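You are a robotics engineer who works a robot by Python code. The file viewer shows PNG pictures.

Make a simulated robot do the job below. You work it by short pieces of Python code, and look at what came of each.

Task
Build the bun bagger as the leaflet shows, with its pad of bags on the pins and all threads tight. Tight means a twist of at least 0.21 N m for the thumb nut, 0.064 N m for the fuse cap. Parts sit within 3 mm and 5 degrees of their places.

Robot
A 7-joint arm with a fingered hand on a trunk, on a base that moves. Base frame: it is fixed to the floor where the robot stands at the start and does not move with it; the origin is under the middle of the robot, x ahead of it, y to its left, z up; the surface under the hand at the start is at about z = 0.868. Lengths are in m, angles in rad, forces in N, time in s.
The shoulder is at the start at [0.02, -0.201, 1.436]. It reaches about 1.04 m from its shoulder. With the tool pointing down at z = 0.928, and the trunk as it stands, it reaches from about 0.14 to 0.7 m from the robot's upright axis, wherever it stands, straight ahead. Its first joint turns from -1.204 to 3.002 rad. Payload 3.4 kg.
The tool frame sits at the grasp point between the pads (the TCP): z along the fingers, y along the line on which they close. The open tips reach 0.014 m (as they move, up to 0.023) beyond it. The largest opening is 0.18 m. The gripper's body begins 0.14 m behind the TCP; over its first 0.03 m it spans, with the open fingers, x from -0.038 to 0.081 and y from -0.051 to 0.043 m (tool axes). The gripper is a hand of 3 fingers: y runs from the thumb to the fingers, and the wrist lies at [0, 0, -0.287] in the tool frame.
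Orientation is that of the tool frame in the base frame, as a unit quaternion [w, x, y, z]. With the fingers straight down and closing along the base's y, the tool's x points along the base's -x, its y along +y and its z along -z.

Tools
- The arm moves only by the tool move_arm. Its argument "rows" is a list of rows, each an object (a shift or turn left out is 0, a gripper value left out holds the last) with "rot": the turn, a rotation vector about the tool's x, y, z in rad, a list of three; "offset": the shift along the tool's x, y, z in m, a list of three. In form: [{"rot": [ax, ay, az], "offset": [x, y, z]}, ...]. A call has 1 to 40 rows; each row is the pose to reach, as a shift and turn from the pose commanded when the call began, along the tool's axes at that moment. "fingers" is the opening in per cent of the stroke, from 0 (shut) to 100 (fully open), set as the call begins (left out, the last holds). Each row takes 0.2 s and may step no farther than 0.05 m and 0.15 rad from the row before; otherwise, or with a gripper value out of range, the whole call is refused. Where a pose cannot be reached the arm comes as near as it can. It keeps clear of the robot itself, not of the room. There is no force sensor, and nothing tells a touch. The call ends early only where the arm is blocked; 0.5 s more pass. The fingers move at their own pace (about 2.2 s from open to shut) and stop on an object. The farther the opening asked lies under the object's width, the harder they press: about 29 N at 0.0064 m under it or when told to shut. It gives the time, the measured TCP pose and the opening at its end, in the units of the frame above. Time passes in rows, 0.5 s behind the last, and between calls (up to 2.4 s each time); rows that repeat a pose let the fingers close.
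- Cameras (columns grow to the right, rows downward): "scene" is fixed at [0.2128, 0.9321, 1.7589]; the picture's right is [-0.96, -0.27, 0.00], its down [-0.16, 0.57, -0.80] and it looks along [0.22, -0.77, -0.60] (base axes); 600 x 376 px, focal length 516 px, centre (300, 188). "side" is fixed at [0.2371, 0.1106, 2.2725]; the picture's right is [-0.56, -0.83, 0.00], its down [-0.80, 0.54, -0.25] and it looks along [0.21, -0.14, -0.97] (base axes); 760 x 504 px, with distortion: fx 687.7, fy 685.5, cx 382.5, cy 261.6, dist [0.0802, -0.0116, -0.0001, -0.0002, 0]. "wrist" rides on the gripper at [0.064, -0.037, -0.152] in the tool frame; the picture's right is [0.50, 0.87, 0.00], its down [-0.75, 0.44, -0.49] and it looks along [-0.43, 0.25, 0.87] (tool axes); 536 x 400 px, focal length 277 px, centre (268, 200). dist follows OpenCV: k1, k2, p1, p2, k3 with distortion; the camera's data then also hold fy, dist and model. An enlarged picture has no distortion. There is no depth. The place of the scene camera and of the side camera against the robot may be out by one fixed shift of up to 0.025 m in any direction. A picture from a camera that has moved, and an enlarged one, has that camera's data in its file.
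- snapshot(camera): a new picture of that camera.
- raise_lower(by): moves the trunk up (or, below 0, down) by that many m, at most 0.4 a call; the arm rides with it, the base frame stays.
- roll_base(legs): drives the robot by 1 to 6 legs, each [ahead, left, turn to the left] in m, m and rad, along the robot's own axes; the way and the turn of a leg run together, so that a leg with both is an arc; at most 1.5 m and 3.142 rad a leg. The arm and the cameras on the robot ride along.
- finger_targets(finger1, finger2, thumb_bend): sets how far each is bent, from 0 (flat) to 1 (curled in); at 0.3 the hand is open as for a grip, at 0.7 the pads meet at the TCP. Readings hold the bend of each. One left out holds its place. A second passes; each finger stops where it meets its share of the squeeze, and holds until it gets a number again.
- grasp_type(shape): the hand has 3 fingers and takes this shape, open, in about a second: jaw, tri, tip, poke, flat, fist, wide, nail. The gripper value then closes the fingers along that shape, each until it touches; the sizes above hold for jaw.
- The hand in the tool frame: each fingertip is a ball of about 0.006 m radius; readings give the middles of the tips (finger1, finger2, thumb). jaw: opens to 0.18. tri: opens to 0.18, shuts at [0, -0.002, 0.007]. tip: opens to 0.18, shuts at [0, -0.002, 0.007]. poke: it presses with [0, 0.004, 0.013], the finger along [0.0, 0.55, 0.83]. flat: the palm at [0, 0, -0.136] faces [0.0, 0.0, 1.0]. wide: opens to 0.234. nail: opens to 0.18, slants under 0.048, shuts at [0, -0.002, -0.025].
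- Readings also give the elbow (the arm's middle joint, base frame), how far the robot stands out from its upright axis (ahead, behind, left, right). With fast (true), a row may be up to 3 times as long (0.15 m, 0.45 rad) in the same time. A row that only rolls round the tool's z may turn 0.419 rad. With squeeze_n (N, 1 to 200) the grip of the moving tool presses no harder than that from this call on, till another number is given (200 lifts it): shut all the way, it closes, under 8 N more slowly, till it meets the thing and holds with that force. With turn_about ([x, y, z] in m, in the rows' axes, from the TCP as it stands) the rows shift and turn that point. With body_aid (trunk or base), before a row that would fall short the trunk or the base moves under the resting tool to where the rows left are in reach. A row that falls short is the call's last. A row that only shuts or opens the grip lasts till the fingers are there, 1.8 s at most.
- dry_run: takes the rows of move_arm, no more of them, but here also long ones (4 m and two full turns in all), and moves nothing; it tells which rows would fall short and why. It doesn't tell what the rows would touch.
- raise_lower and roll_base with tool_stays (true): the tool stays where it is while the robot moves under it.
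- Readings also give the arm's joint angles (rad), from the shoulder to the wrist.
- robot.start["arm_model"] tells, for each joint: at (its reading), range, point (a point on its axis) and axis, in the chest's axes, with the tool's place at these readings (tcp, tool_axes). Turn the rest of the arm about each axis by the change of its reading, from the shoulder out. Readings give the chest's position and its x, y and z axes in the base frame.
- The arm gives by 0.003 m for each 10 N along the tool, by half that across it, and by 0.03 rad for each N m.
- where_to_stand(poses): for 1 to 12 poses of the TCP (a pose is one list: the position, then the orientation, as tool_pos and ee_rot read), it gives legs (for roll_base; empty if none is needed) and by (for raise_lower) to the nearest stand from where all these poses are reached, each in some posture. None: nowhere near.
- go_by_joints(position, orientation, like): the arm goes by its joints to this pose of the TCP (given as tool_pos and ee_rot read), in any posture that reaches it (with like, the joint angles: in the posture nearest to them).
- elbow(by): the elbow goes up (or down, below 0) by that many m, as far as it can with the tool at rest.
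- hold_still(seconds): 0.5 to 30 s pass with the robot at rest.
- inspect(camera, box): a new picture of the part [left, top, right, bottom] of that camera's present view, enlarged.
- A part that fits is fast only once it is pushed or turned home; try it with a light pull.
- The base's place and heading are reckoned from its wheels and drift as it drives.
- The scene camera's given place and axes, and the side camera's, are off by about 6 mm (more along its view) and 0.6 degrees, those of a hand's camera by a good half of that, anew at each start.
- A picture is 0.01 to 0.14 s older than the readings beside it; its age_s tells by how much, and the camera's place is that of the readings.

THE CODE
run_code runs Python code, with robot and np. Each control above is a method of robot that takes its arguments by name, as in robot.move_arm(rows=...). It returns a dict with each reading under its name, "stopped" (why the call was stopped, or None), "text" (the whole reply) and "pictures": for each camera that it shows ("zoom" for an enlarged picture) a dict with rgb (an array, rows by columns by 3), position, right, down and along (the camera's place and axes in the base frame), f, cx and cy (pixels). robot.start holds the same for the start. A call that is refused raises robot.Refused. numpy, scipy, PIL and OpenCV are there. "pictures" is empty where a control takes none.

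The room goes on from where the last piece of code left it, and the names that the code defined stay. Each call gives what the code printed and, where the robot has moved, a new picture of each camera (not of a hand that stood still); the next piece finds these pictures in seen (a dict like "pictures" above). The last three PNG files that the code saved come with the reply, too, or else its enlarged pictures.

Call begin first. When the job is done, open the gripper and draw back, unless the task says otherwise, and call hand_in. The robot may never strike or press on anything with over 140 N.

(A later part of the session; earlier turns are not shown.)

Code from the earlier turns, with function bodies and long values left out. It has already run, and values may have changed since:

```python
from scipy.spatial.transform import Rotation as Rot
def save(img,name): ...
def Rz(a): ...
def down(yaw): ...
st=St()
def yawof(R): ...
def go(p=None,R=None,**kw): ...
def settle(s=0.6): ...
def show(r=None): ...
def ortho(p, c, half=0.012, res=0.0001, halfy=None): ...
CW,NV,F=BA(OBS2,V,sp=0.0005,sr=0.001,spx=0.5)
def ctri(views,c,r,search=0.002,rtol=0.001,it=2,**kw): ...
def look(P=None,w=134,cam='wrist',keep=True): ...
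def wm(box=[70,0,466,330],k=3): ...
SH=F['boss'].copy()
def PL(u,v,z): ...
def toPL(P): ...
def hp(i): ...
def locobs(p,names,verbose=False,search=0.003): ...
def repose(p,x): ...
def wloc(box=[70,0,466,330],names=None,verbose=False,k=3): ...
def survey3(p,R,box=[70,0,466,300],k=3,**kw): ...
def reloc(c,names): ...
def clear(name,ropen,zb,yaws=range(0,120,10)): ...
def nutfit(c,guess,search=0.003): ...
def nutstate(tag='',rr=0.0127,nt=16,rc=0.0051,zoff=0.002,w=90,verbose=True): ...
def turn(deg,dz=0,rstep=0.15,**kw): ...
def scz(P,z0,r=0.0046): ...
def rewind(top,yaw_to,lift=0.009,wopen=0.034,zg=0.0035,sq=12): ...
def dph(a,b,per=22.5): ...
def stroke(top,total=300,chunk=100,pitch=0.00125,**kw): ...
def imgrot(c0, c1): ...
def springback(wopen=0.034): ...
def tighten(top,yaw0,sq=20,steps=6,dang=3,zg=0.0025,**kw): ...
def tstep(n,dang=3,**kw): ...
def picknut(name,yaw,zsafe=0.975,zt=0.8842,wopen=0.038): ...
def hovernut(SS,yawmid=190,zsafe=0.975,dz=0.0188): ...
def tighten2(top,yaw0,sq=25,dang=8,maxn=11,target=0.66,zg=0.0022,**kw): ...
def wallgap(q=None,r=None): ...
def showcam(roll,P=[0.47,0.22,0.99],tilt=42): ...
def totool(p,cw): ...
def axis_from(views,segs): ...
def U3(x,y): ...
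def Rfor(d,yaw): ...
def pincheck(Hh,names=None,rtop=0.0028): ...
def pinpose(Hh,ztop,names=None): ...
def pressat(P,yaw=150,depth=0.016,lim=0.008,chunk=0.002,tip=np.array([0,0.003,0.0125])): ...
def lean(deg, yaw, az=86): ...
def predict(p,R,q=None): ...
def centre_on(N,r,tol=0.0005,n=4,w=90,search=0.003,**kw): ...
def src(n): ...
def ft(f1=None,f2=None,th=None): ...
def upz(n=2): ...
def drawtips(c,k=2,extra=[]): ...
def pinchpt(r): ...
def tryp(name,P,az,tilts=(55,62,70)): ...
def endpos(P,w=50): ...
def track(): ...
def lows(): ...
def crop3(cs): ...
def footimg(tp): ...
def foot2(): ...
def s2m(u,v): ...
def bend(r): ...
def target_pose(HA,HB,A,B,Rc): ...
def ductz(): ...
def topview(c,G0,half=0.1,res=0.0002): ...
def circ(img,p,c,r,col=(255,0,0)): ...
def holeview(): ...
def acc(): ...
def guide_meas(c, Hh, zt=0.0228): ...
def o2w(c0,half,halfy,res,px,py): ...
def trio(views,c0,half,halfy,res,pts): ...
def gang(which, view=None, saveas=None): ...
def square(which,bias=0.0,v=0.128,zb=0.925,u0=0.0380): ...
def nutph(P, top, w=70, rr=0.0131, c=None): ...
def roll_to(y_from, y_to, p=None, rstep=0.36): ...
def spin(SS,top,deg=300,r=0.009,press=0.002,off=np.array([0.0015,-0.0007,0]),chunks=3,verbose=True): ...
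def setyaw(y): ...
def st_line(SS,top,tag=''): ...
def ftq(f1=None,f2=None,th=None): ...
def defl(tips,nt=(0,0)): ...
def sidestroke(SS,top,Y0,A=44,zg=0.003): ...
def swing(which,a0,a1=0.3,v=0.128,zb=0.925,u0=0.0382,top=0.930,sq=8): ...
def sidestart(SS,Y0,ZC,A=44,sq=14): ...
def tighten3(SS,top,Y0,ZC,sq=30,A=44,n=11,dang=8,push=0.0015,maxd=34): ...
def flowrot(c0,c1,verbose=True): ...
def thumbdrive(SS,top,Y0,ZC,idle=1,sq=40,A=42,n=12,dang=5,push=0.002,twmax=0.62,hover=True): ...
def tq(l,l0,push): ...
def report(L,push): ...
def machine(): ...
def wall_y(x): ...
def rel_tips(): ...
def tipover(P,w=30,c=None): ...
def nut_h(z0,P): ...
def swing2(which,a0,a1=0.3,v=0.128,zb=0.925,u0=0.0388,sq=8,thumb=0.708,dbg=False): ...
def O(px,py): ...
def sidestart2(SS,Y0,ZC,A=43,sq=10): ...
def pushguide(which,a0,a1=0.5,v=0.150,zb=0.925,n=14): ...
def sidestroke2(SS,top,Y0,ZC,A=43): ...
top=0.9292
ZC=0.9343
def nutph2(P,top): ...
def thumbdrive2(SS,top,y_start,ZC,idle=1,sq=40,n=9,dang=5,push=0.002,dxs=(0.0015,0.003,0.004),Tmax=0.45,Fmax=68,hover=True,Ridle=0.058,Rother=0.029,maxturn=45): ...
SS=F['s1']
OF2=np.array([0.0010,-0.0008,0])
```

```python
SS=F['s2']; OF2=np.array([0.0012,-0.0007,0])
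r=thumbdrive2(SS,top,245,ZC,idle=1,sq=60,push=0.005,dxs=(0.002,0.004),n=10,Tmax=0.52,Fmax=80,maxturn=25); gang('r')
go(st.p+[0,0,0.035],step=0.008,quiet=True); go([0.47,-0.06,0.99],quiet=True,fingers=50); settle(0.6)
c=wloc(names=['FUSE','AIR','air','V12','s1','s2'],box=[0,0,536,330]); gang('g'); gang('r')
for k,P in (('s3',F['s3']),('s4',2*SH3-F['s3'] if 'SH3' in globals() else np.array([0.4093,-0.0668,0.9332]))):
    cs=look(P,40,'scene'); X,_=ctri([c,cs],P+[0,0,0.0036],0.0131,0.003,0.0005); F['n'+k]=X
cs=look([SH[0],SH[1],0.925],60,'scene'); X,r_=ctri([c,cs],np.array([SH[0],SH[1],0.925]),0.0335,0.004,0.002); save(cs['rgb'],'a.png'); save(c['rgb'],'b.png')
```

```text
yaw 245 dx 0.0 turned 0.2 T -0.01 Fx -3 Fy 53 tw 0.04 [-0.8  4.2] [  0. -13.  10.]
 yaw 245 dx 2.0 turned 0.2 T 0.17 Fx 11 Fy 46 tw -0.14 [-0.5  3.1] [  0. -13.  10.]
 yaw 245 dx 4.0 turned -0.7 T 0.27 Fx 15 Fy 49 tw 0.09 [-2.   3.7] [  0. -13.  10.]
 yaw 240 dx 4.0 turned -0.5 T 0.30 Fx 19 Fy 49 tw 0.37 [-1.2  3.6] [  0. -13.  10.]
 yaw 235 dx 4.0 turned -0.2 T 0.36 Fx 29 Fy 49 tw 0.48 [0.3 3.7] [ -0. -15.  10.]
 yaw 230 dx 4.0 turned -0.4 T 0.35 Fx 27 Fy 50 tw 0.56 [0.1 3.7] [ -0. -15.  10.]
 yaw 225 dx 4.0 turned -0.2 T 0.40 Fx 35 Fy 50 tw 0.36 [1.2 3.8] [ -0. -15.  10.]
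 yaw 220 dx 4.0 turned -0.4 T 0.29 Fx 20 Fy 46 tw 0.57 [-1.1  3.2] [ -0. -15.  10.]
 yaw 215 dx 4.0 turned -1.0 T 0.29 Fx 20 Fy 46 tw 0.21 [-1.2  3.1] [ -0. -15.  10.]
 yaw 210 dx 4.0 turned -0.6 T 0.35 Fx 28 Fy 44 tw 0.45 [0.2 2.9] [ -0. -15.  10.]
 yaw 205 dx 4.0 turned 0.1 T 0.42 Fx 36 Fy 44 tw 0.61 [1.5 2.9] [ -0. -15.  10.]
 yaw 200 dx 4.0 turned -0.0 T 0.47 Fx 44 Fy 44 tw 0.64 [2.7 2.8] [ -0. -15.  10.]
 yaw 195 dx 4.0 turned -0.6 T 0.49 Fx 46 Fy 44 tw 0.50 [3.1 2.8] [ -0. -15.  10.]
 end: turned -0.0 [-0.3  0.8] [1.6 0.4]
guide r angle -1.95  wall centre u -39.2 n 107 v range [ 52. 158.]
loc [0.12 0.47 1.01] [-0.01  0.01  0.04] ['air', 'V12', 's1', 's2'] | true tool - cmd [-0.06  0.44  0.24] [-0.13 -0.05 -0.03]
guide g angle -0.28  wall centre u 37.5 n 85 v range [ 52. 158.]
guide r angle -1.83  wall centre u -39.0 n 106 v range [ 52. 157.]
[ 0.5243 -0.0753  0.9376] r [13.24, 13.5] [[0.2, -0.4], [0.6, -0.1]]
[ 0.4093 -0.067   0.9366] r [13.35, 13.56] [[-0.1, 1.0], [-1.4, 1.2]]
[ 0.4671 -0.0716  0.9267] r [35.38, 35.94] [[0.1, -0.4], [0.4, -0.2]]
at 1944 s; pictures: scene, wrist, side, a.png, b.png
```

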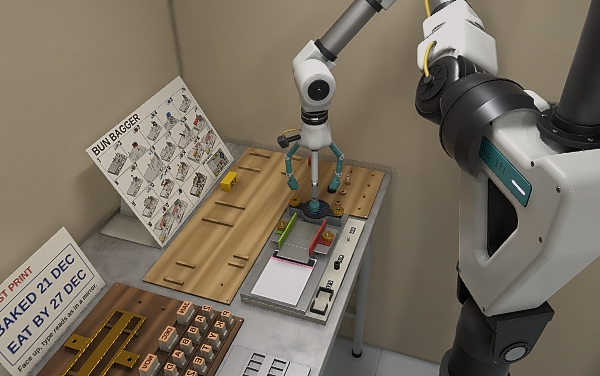

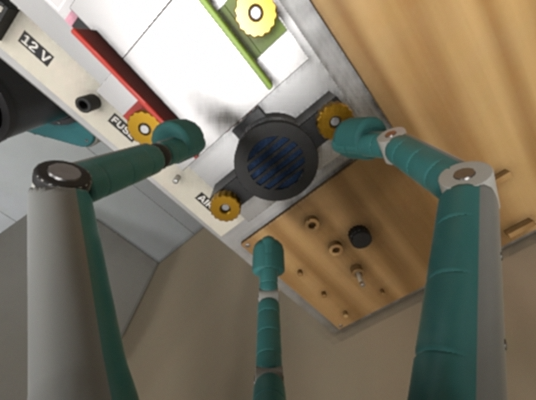

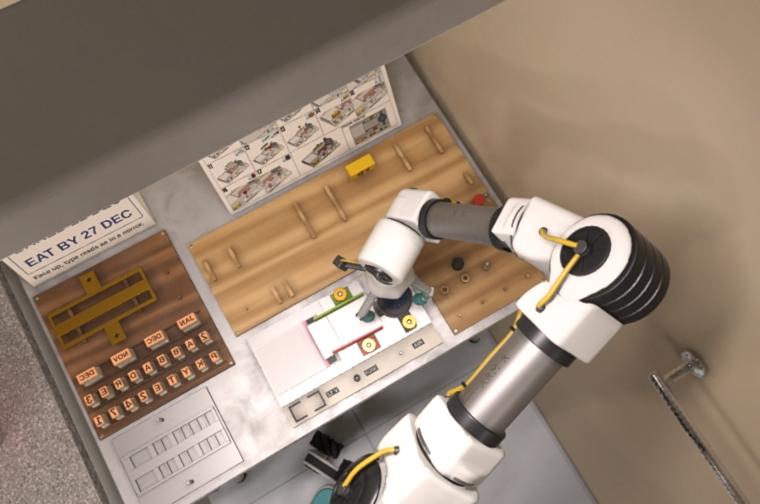

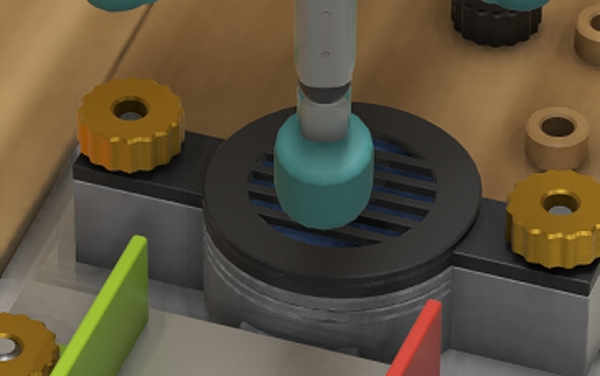

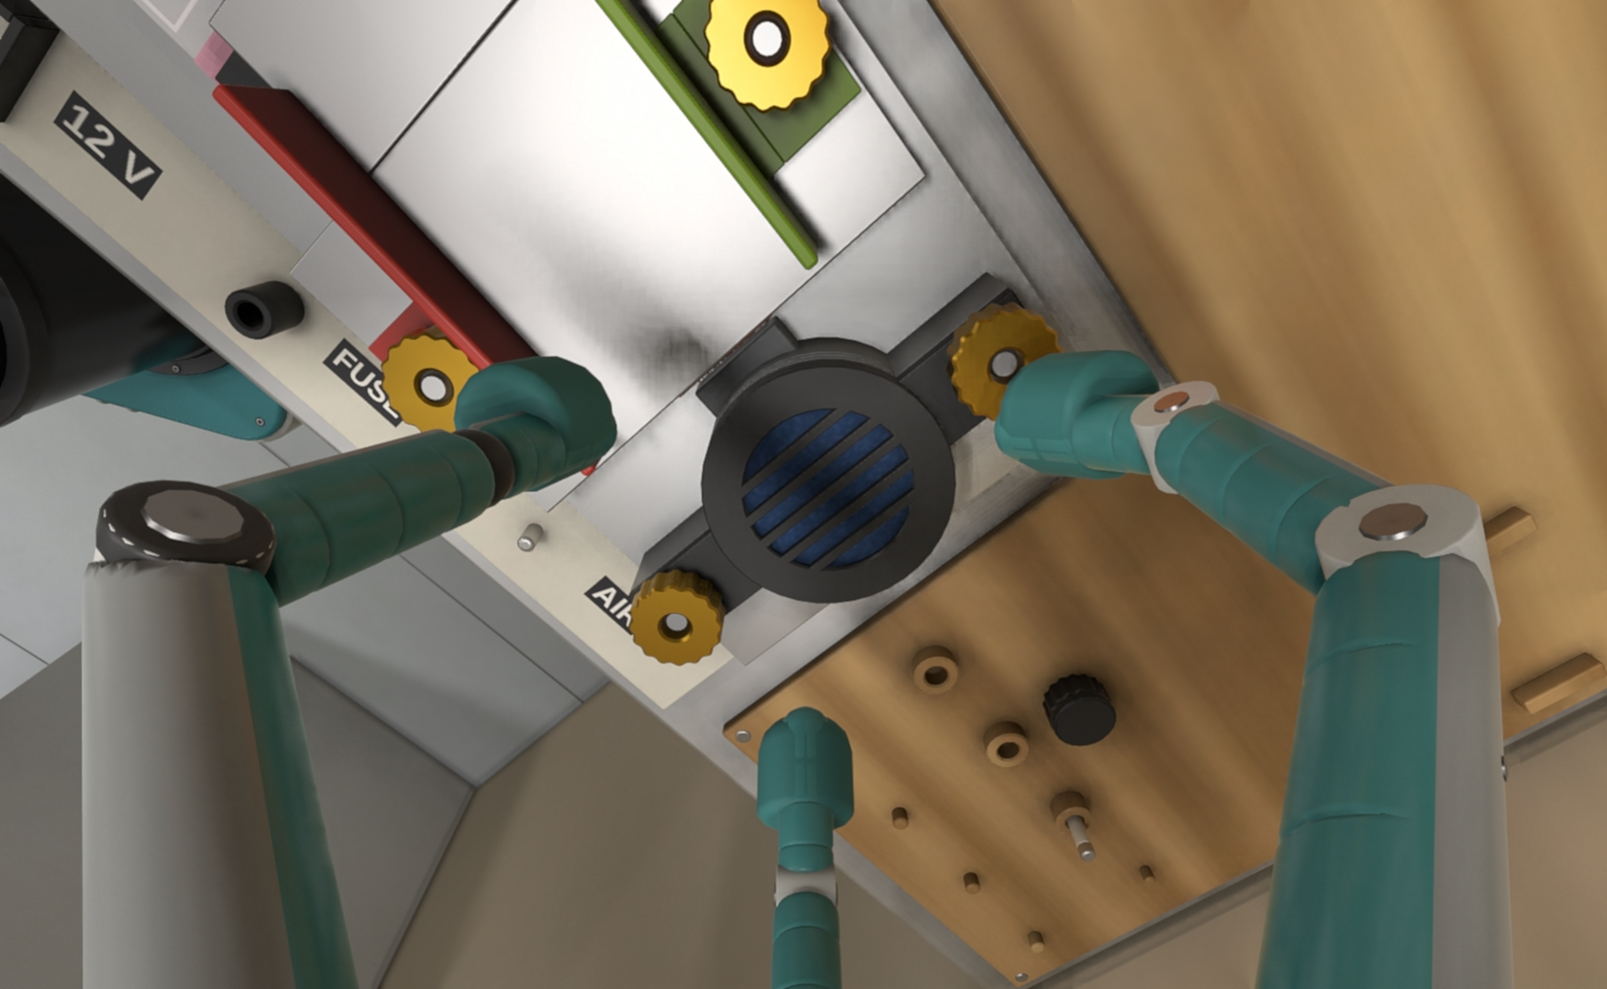

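```python
def thumbdrive3(SS,top,y_start,ZC,**kw): return thumbdrive2(SS,top,y_start,ZC,Ridle=0.028,Rother=0.028,**kw)
S3=np.array([0.5244,-0.0757,0.937]); OF2=np.array([0.0010,-0.0008,0])
r=thumbdrive3(S3,0.9370,112,0.9422,sq=45,push=0.004,dxs=(0.002,0.004),n=10,Tmax=0.46,Fmax=75,maxturn=40)
S4=np.array([0.4093,-0.0668,0.937])
r=thumbdrive3(S4,0.9368,180,0.9420,sq=45,push=0.004,dxs=(0.002,0.004),n=10,Tmax=0.46,Fmax=75,maxturn=40)
go(st.p+[0,0,0.035],step=0.008,quiet=True)
```

```text
yaw 112 dx 0.0 turned -0.1 T -0.03 Fx 4 Fy 49 tw 0.08 [2.  2.7] [  0. -15.  10.]
 yaw 112 dx 2.0 turned -0.0 T 0.13 Fx 16 Fy 45 tw 0.07 [2. 2.] [ -0. -15.  10.]
 yaw 112 dx 4.0 turned -0.0 T 0.25 Fx 23 Fy 47 tw -0.25 [1.2 2.3] [ -0. -15.  10.]
 yaw 107 dx 4.0 turned -0.0 T 0.27 Fx 26 Fy 45 tw 0.19 [1.6 2. ] [ -0. -15.  10.]
 yaw 102 dx 4.0 turned 0.4 T 0.26 Fx 24 Fy 46 tw 0.22 [1.2 2.2] [ -0. -15.  10.]
 yaw 97 dx 4.0 turned -0.1 T 0.23 Fx 17 Fy 43 tw -0.01 [0.1 1.7] [  0. -16.  10.]
 yaw 92 dx 4.0 turned -0.1 T 0.23 Fx 20 Fy 44 tw 0.13 [0.6 1.9] [ -0. -15.  10.]
 yaw 87 dx 4.0 turned -0.2 T 0.25 Fx 22 Fy 43 tw 0.10 [0.9 1.7] [ -0. -15.  10.]
 yaw 82 dx 4.0 turned 0.1 T 0.31 Fx 30 Fy 41 tw 0.25 [2.2 1.3] [ -0. -15.  10.]
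 yaw 77 dx 4.0 turned 0.5 T 0.32 Fx 32 Fy 44 tw -0.19 [2.5 1.8] [ -0. -15.  10.]
 yaw 72 dx 4.0 turned 0.5 T 0.36 Fx 38 Fy 41 tw 0.21 [3.5 1.4] [ -0. -15.  10.]
 yaw 67 dx 4.0 turned 0.6 T 0.40 Fx 42 Fy 41 tw 0.28 [4.2 1.3] [ -0. -15.  10.]
 yaw 62 dx 4.0 turned 0.5 T 0.20 Fx 16 Fy 43 tw 0.05 [-0.   1.6] [ -0. -15.  10.]
 end: turned 0.6 [ 1.4 -1.2] [ 0.9 -1.8]
 yaw 180 dx 0.0 turned -0.2 T -0.04 Fx 0 Fy 50 tw 0.09 [0.7 5.9] [ -0. -11.   9.]
 yaw 180 dx 2.0 turned -0.1 T 0.12 Fx 11 Fy 46 tw 0.20 [0.5 5.2] [ -0. -12.   9.]
 yaw 180 dx 4.0 turned -0.1 T 0.15 Fx 6 Fy 46 tw 0.11 [-2.3  5.2] [ -0. -12.   9.]
 yaw 175 dx 4.0 turned 0.0 T 0.16 Fx 7 Fy 46 tw 0.35 [-2.2  5.1] [ -0. -12.   9.]
 yaw 170 dx 4.0 turned -0.2 T 0.19 Fx 13 Fy 42 tw 0.29 [-1.3  4.6] [ -0. -12.   9.]
 yaw 165 dx 4.0 turned -1.1 T 0.23 Fx 17 Fy 41 tw 0.39 [-0.7  4.4] [ -0. -12.   9.]
 yaw 160 dx 4.0 turned -1.0 T 0.25 Fx 20 Fy 44 tw 0.65 [-0.1  4.8] [ -0. -12.   9.]
 yaw 155 dx 4.0 turned 3.7 T 0.26 Fx 21 Fy 47 tw 0.77 [0.1 5.3] [ -0. -12.   9.]
 yaw 150 dx 4.0 turned 0.0 T 0.35 Fx 34 Fy 44 tw 0.62 [2.1 4.9] [ -0. -12.   9.]
 yaw 145 dx 4.0 turned -0.7 T 0.38 Fx 39 Fy 46 tw 0.40 [2.9 5.1] [ -0. -12.   9.]
 yaw 140 dx 4.0 turned -0.3 T 0.40 Fx 42 Fy 44 tw 0.34 [3.3 4.9] [ -0. -12.   9.]
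 yaw 135 dx 4.0 turned -0.6 T 0.42 Fx 44 Fy 46 tw 0.56 [3.7 5.1] [ -0. -12.   9.]
 yaw 130 dx 4.0 turned 0.1 T 0.50 Fx 57 Fy 42 tw 0.64 [5.9 4.6] [ -0. -12.   9.]
 end: turned -0.2 [0.7 1.8] [3.3 0.7]
at 1989 s; pictures: scene, wrist, side, 5195_zoom.png, 5197_zoom.png, 5201_zoom.png
```

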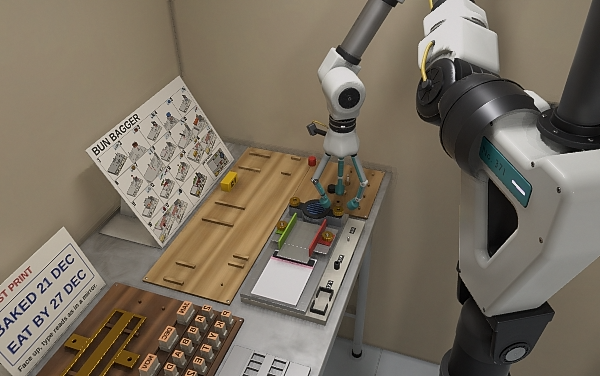

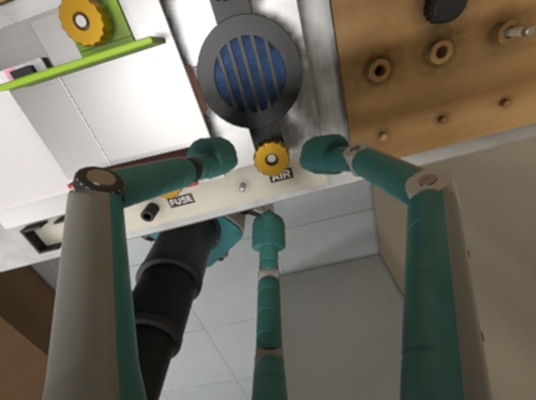

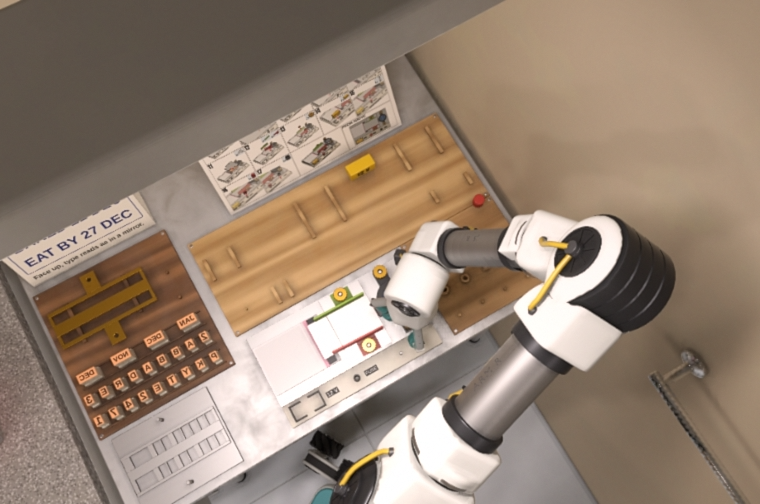

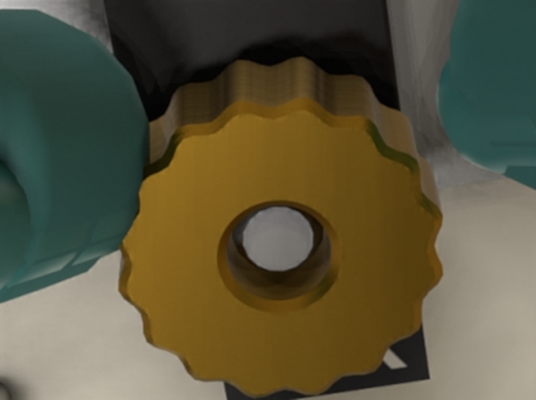

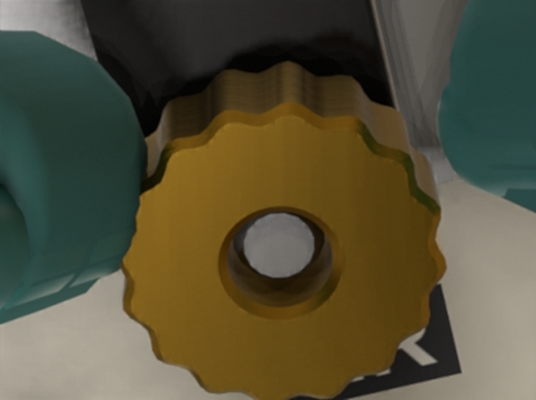

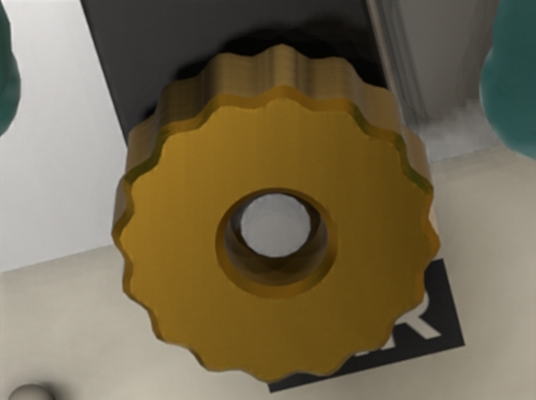

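```python
robot.grasp_type(shape='jaw')
go([0.43,0.05,0.985],down(150),quiet=True,fingers=50,squeeze_n=15); settle(0.6); print(st.r['robot x, y, heading'])
machine()
c=wloc(names=['FUSE','AIR','air','V12','s1','s2'],box=[0,0,536,330],verbose=True)
go([0.40,0.16,0.975],down(200),quiet=True); settle(0.6)
h1=wloc(names=['FUSE','AIR','air','V12','s1','s2'],box=[0,0,536,330],verbose=True)
go([0.39,0.18,0.965],down(90),quiet=True); settle(0.6); show()
h2=wloc(names=['FUSE','AIR','air','V12','s1','s2'],box=[0,0,536,330],verbose=True)
hs=look(np.array([0.389,0.184,0.885]),50,'scene')
c0=np.array([0.389,0.184,0.8915])
save(np.vstack([ortho(v,c0,0.028,0.0001,0.045) for v in (h1,h2,hs)]),'a.png')
```

```text
[0.0717, 0.3193, 0.461]
s1 [ 0.29 -0.41] r 3.02 s 1.82
s2 [-0.15 -0.04] r 3.00 s 1.90
air [-0.57 -1.  ] r 2.38 s 1.23
fuse [-0.06 -0.04] r 3.54 s 1.70
   FUSE [-0.54 -1.07] s 0.97 
   AIR [-0.62 -0.95] s 0.99 
   air [-0.66 -1.08] s 1.64 
   V12 [-0.45 -1.02] s 1.00 
   s2 [-0.73 -1.25] s 2.42 
loc [0.6  1.15 0.01] [-0.    0.01  0.04] ['FUSE', 'AIR', 'air', 'V12', 's2'] | true tool - cmd [1.29 1.14 0.18] [-0.12 -0.3  -0.18]
   FUSE [1.26 0.5 ] s 0.86 bad
   AIR [1.23 1.7 ] s 0.99 
   air [0.66 0.59] s 1.66 bad
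   V12 [ 1.21 -0.03] s 0.99 
   s1 [0.25 0.53] s 2.09 
   s2 [0.93 0.83] s 2.29 
loc [-0.63  0.88  1.12] [-0.08  0.07  0.05] ['AIR', 'V12', 's1', 's2'] | true tool - cmd [ 1.3   0.56 -0.2 ] [-0.13 -0.02 -0.03]
t 1999.3 p [0.3893 0.1812 0.9648] yaw 90.0 z [-0.001  0.001 -1.   ] w 0.089 err [-0.7  1.2 -0.2] rerr [ 0.08  0.08 -0.  ] q [ 0.32  1.43 -0.74  2.48 -2.    1.43  1.48] elb [ 0.39 -0.17  1.32] 
   V12 [-0.54  1.64] s 0.99 
loc [ 0.48 -1.57 -0.15] [-0.01 -0.01  0.  ] ['V12'] | true tool - cmd [ 0.49  0.99 -1.05] [ 0.04 -0.01 -0.07]
at 1999 s; pictures: scene, wrist, side, a.png
```

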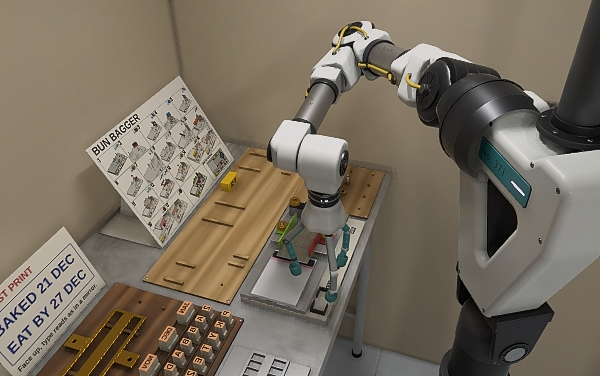

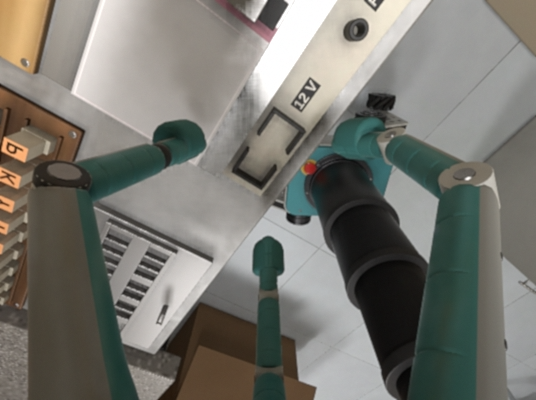

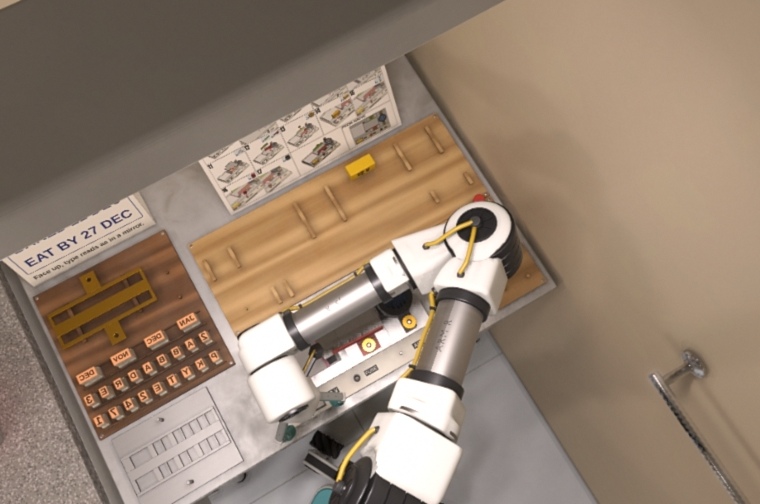

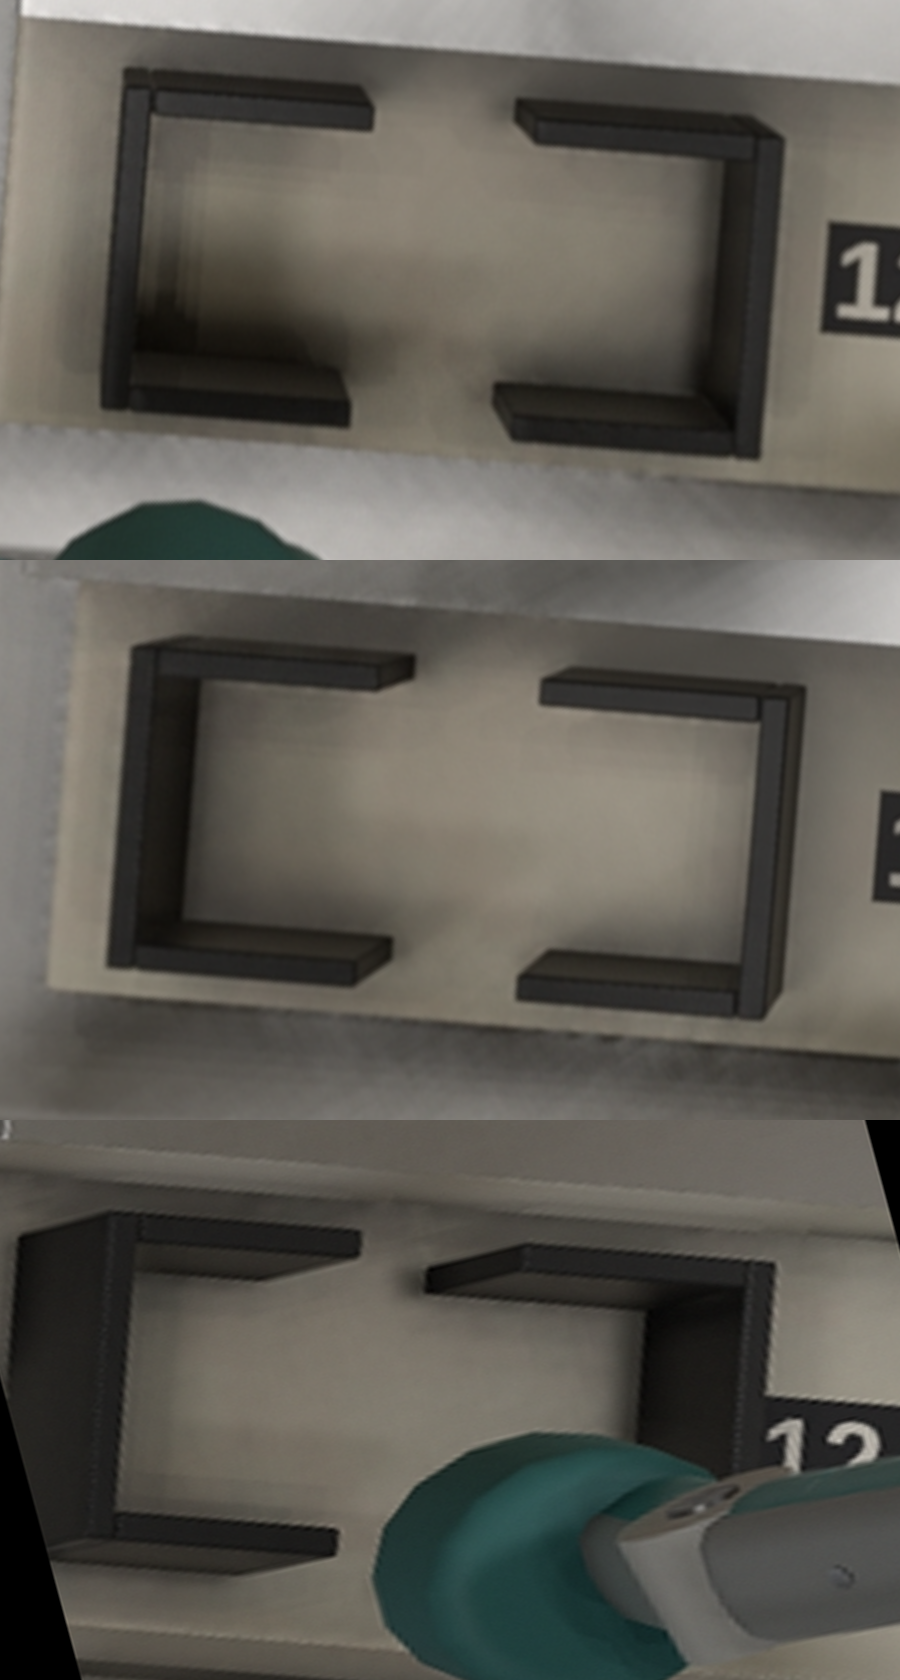

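```python
HC=[trio([h1,h2,hs][:len(p)],c0,0.028,0.045,0.0001,p) for p in ([(153,113),(157,112),(137,121)],[(753,159),(758,162),(745,168)],[(735,429),(740,430)],[(133,386),(137,384),(117,393)])]
HB0=np.mean(HC,0); print('holder centre',HB0,toPL(HB0))
go([0.45,0.1,0.99],down(110),quiet=True); go([0.69,-0.17,0.96],down(90),quiet=True,fingers=45); settle(0.6); show()
b1=wm([0,0,400,300],3)
sc=look(np.array([0.80,-0.08,0.95]),200,'scene'); sd=look(np.array([0.80,-0.08,0.95]),300,'side')
save(b1['rgb'],'a.png'); save(sc['rgb'],'b.png'); save(sd['rgb'],'c.png')
```

```text
[0.4054 0.2138 0.8898] [-84.1 279.4] [[-0.4, -0.7], [0.9, -0.2], [-0.8, -0.6]]
[0.4006 0.1533 0.8901] [-84.1 218.8] [[-0.5, 0.3], [0.1, -0.3], [-0.9, 0.0]]
[0.3737 0.1552 0.8904] [-111.   218.4] [[-0.0, 0.0], [-0.0, -0.0]]
[0.3781 0.2159 0.8899] [-111.6  279.3] [[-0.2, -0.9], [0.8, -0.1], [-0.2, -0.6]]
holder centre [0.38946356 0.18456592 0.89006769] [-0.09770273  0.24897316  0.89006769]
t 2004.8 p [ 0.6898 -0.1686  0.9604] yaw 89.8 z [ 0.001 -0.004 -1.   ] w 0.0802 err [-0.2  1.4  0.4] rerr [-0.24 -0.08 -0.16] q [ 0.38  1.68 -0.95  1.23 -1.26  1.08 -0.02] elb [ 0.37 -0.19  1.41]
at 2005 s; pictures: scene, wrist, side, a.png, b.png, c.png
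```

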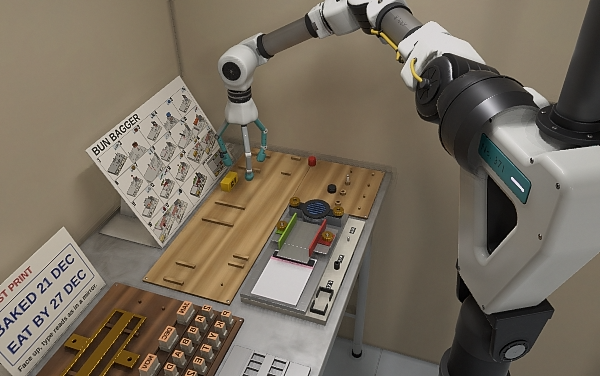

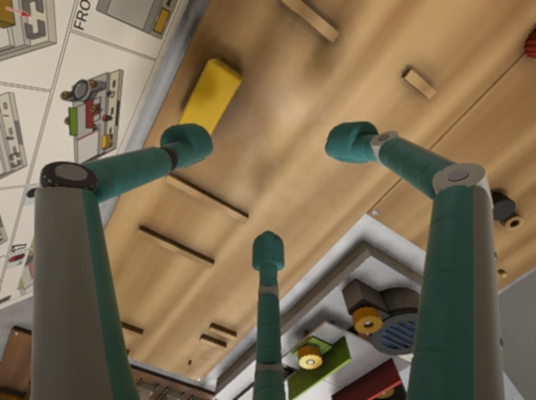

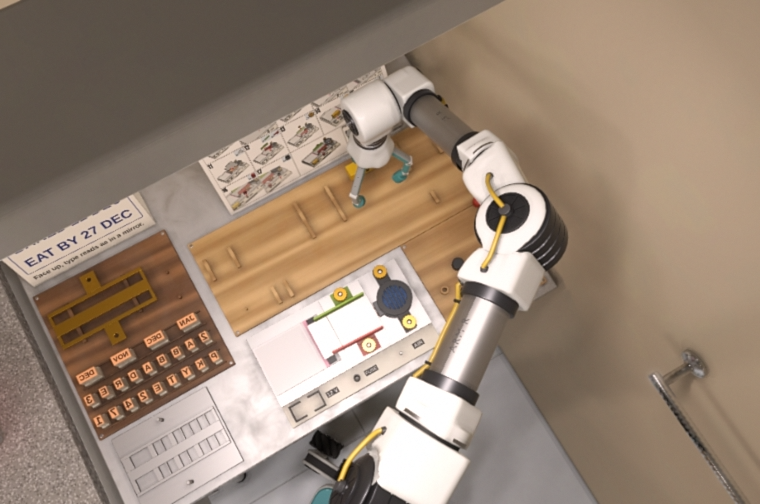

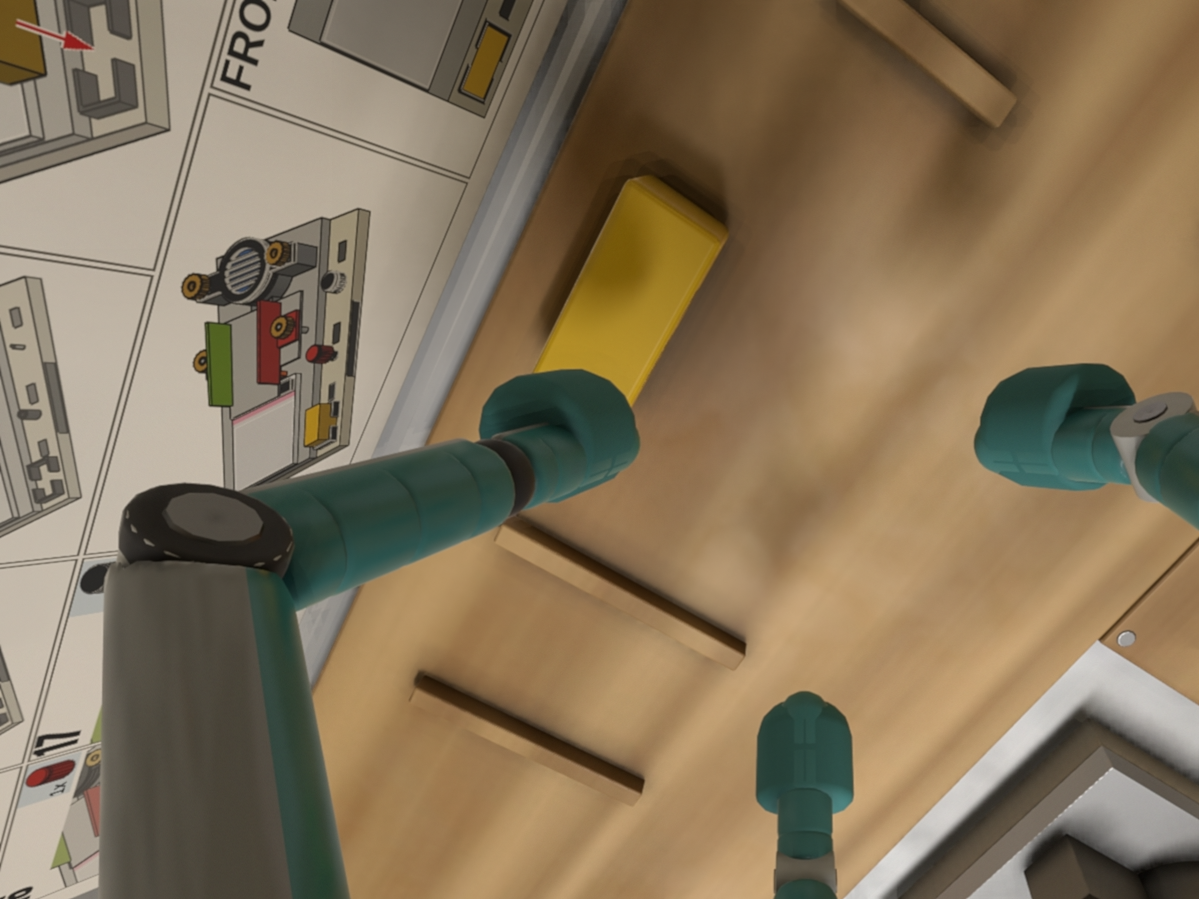

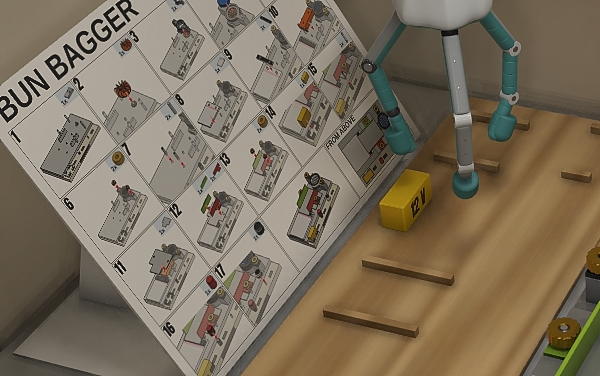

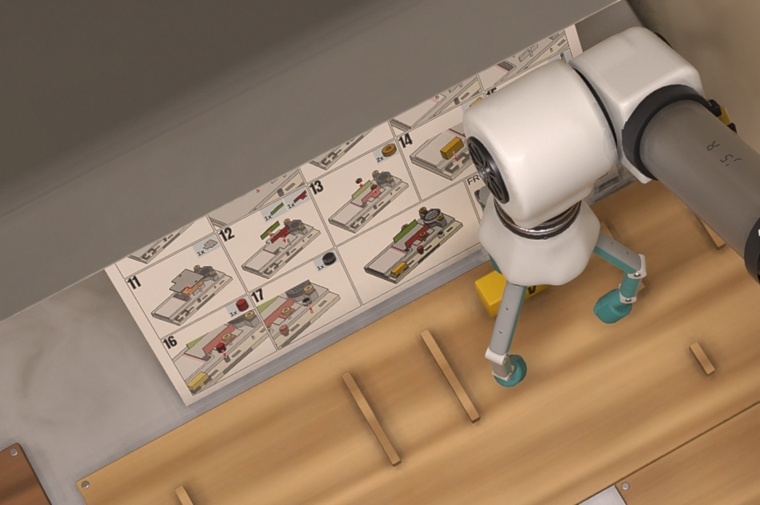

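```python
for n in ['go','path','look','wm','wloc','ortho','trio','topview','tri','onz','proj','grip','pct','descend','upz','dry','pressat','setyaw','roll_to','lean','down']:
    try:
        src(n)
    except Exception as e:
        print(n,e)
print(st.p, yawof(st.R))
```

```text
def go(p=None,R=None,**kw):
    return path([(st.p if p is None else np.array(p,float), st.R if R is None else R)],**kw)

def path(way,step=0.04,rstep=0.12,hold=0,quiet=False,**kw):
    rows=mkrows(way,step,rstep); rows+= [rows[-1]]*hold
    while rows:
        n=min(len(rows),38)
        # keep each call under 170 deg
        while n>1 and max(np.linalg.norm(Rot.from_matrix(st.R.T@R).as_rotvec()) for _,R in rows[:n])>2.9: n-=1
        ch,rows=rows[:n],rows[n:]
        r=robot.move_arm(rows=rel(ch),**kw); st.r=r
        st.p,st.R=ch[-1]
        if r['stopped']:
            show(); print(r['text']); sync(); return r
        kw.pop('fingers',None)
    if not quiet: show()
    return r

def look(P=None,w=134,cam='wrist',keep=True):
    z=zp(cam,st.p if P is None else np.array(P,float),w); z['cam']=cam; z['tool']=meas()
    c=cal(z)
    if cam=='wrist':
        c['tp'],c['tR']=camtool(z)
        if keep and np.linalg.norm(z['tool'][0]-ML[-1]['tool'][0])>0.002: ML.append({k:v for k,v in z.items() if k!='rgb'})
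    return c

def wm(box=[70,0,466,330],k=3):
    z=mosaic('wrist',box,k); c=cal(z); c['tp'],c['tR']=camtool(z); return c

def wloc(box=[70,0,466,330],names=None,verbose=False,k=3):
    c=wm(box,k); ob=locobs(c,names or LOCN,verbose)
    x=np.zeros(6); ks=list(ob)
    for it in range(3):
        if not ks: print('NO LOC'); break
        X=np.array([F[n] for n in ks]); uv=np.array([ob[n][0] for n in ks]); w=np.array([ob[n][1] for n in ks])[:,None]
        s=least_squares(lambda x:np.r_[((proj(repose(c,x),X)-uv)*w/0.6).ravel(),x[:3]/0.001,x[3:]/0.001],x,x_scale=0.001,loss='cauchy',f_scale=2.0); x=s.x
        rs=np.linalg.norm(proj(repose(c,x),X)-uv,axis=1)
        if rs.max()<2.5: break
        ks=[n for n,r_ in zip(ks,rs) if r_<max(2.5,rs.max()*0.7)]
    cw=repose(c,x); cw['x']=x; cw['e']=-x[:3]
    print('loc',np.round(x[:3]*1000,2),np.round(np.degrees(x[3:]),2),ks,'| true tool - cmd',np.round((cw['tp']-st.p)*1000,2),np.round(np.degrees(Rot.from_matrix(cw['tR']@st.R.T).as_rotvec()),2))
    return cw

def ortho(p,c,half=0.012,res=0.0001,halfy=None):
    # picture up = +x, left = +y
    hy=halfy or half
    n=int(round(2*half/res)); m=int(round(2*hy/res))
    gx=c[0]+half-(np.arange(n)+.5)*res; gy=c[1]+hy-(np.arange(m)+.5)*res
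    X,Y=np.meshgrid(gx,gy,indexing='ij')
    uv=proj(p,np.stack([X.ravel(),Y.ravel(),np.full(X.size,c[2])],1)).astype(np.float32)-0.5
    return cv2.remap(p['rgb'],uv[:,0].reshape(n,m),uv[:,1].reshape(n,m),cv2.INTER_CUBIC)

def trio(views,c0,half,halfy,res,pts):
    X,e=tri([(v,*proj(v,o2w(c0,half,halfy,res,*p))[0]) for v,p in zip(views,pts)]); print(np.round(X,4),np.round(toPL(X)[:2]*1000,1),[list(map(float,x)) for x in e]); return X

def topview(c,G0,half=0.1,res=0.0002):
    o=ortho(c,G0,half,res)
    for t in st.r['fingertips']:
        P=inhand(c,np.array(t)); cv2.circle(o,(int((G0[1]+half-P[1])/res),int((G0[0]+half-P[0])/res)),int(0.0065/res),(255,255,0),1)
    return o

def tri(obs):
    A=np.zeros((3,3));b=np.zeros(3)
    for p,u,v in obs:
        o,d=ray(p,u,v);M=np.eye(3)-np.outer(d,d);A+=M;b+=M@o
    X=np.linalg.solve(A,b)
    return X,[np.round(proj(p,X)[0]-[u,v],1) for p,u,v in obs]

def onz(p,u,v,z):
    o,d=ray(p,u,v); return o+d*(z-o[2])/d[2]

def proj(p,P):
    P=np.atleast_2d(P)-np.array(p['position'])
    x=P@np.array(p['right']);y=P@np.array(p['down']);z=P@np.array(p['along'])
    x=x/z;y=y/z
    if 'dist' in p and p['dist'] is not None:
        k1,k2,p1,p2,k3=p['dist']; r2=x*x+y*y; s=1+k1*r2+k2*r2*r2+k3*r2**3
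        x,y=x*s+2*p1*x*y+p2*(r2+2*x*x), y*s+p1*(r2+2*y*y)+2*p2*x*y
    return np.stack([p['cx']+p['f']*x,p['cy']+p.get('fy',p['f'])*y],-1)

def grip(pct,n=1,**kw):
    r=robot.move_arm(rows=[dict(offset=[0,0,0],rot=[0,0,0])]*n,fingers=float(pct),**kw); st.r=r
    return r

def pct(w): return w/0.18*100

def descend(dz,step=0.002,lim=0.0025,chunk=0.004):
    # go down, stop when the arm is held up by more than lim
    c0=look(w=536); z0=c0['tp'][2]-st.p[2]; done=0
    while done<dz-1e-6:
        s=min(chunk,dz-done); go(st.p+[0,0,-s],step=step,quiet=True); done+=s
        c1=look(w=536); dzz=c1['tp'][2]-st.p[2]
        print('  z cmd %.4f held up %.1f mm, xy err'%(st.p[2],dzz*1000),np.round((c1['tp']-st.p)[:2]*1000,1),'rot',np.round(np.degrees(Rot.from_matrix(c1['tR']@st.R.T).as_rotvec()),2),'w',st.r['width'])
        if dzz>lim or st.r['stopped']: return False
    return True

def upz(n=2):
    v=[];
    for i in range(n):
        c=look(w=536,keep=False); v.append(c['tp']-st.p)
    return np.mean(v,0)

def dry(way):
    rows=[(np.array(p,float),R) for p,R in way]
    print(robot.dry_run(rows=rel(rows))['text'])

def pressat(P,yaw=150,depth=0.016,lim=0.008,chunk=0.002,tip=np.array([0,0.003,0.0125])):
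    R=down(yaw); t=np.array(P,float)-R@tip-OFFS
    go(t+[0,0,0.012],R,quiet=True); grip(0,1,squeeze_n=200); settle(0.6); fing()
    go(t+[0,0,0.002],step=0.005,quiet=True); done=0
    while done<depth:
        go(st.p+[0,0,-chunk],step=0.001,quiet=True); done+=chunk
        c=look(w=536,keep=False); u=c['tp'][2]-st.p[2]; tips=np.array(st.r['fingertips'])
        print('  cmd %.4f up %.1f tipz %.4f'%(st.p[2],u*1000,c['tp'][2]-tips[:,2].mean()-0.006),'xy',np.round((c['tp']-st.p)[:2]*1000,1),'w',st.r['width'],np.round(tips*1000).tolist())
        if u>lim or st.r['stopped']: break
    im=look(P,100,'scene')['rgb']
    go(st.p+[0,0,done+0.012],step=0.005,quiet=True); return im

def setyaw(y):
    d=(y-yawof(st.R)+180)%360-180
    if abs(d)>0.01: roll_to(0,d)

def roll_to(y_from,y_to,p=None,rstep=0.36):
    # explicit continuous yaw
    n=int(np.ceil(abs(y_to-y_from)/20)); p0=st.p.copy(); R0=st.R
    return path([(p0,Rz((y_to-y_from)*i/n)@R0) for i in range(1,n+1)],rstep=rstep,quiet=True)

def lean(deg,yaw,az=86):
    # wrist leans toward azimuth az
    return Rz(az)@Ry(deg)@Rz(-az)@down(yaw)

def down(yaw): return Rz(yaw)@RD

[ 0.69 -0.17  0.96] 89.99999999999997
at 2005 s; pictures: none, as the robot has not moved
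```

```python
B0=np.array([0.755,-0.178,0.888])
b1=wm([0,0,536,400],2)
sc=look(B0,160,'scene'); sd=look(B0,200,'side')
save(b1['rgb'],'a.png') if False else None
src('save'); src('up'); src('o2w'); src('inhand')
from PIL import Image
Image.fromarray(b1['rgb']).save('a.png'); Image.fromarray(sc['rgb']).save('b.png'); Image.fromarray(sd['rgb']).save('c.png')
print(b1['rgb'].shape, sc['rgb'].shape, sd['rgb'].shape)
```

```text
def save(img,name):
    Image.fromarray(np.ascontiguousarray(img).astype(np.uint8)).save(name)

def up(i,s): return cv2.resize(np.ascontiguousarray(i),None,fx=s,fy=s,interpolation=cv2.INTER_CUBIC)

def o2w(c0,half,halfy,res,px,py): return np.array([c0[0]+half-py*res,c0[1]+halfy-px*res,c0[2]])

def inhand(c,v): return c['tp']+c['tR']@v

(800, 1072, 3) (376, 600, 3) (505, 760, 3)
at 2005 s; pictures: a.png, b.png, c.png
```

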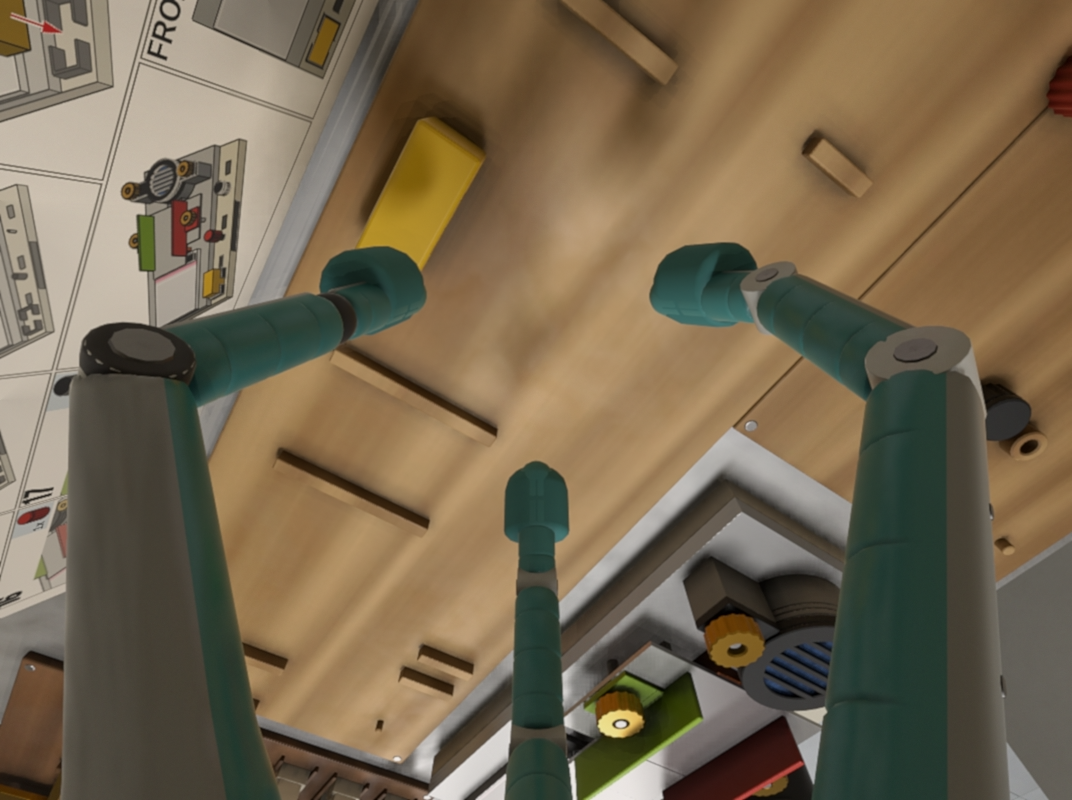

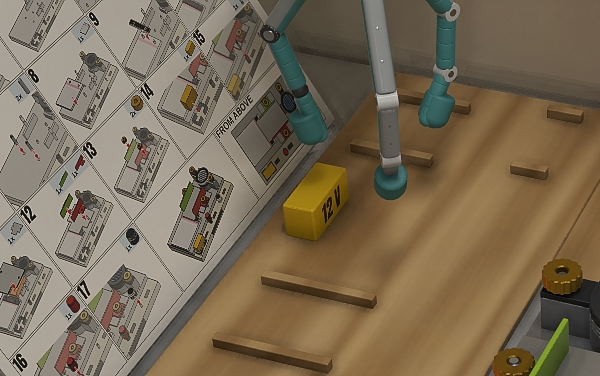

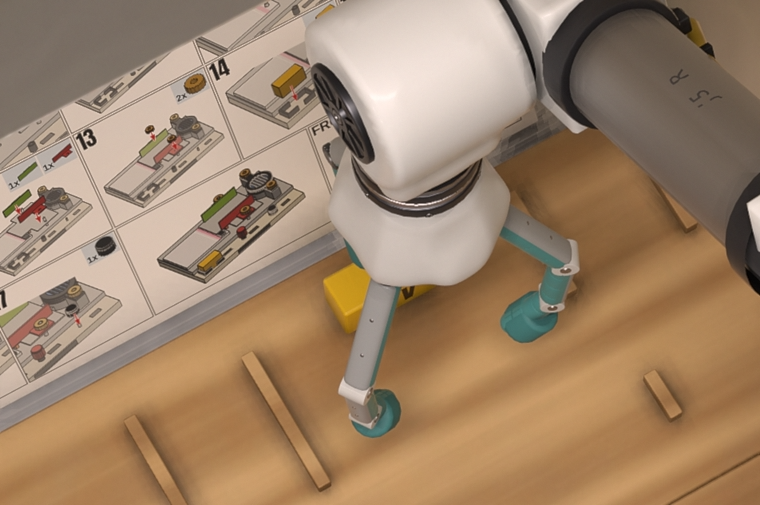

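```python
go([0.70,-0.15,0.975],quiet=True); settle(0.6)
b2=wm([0,0,536,400],3)
b2z=look(B0,140)
sc=look(B0,70,'scene'); sd=look(B0,80,'side')
save(b2z['rgb'],'a.png'); save(sc['rgb'],'b.png'); save(b2['rgb'],'c.png')
print(b2z['rgb'].shape,sc['rgb'].shape,b2['rgb'].shape)
```

```text
(400, 536, 3) (376, 600, 3) (1199, 1607, 3)
at 2006 s; pictures: scene, wrist, side, a.png, b.png, c.png
```

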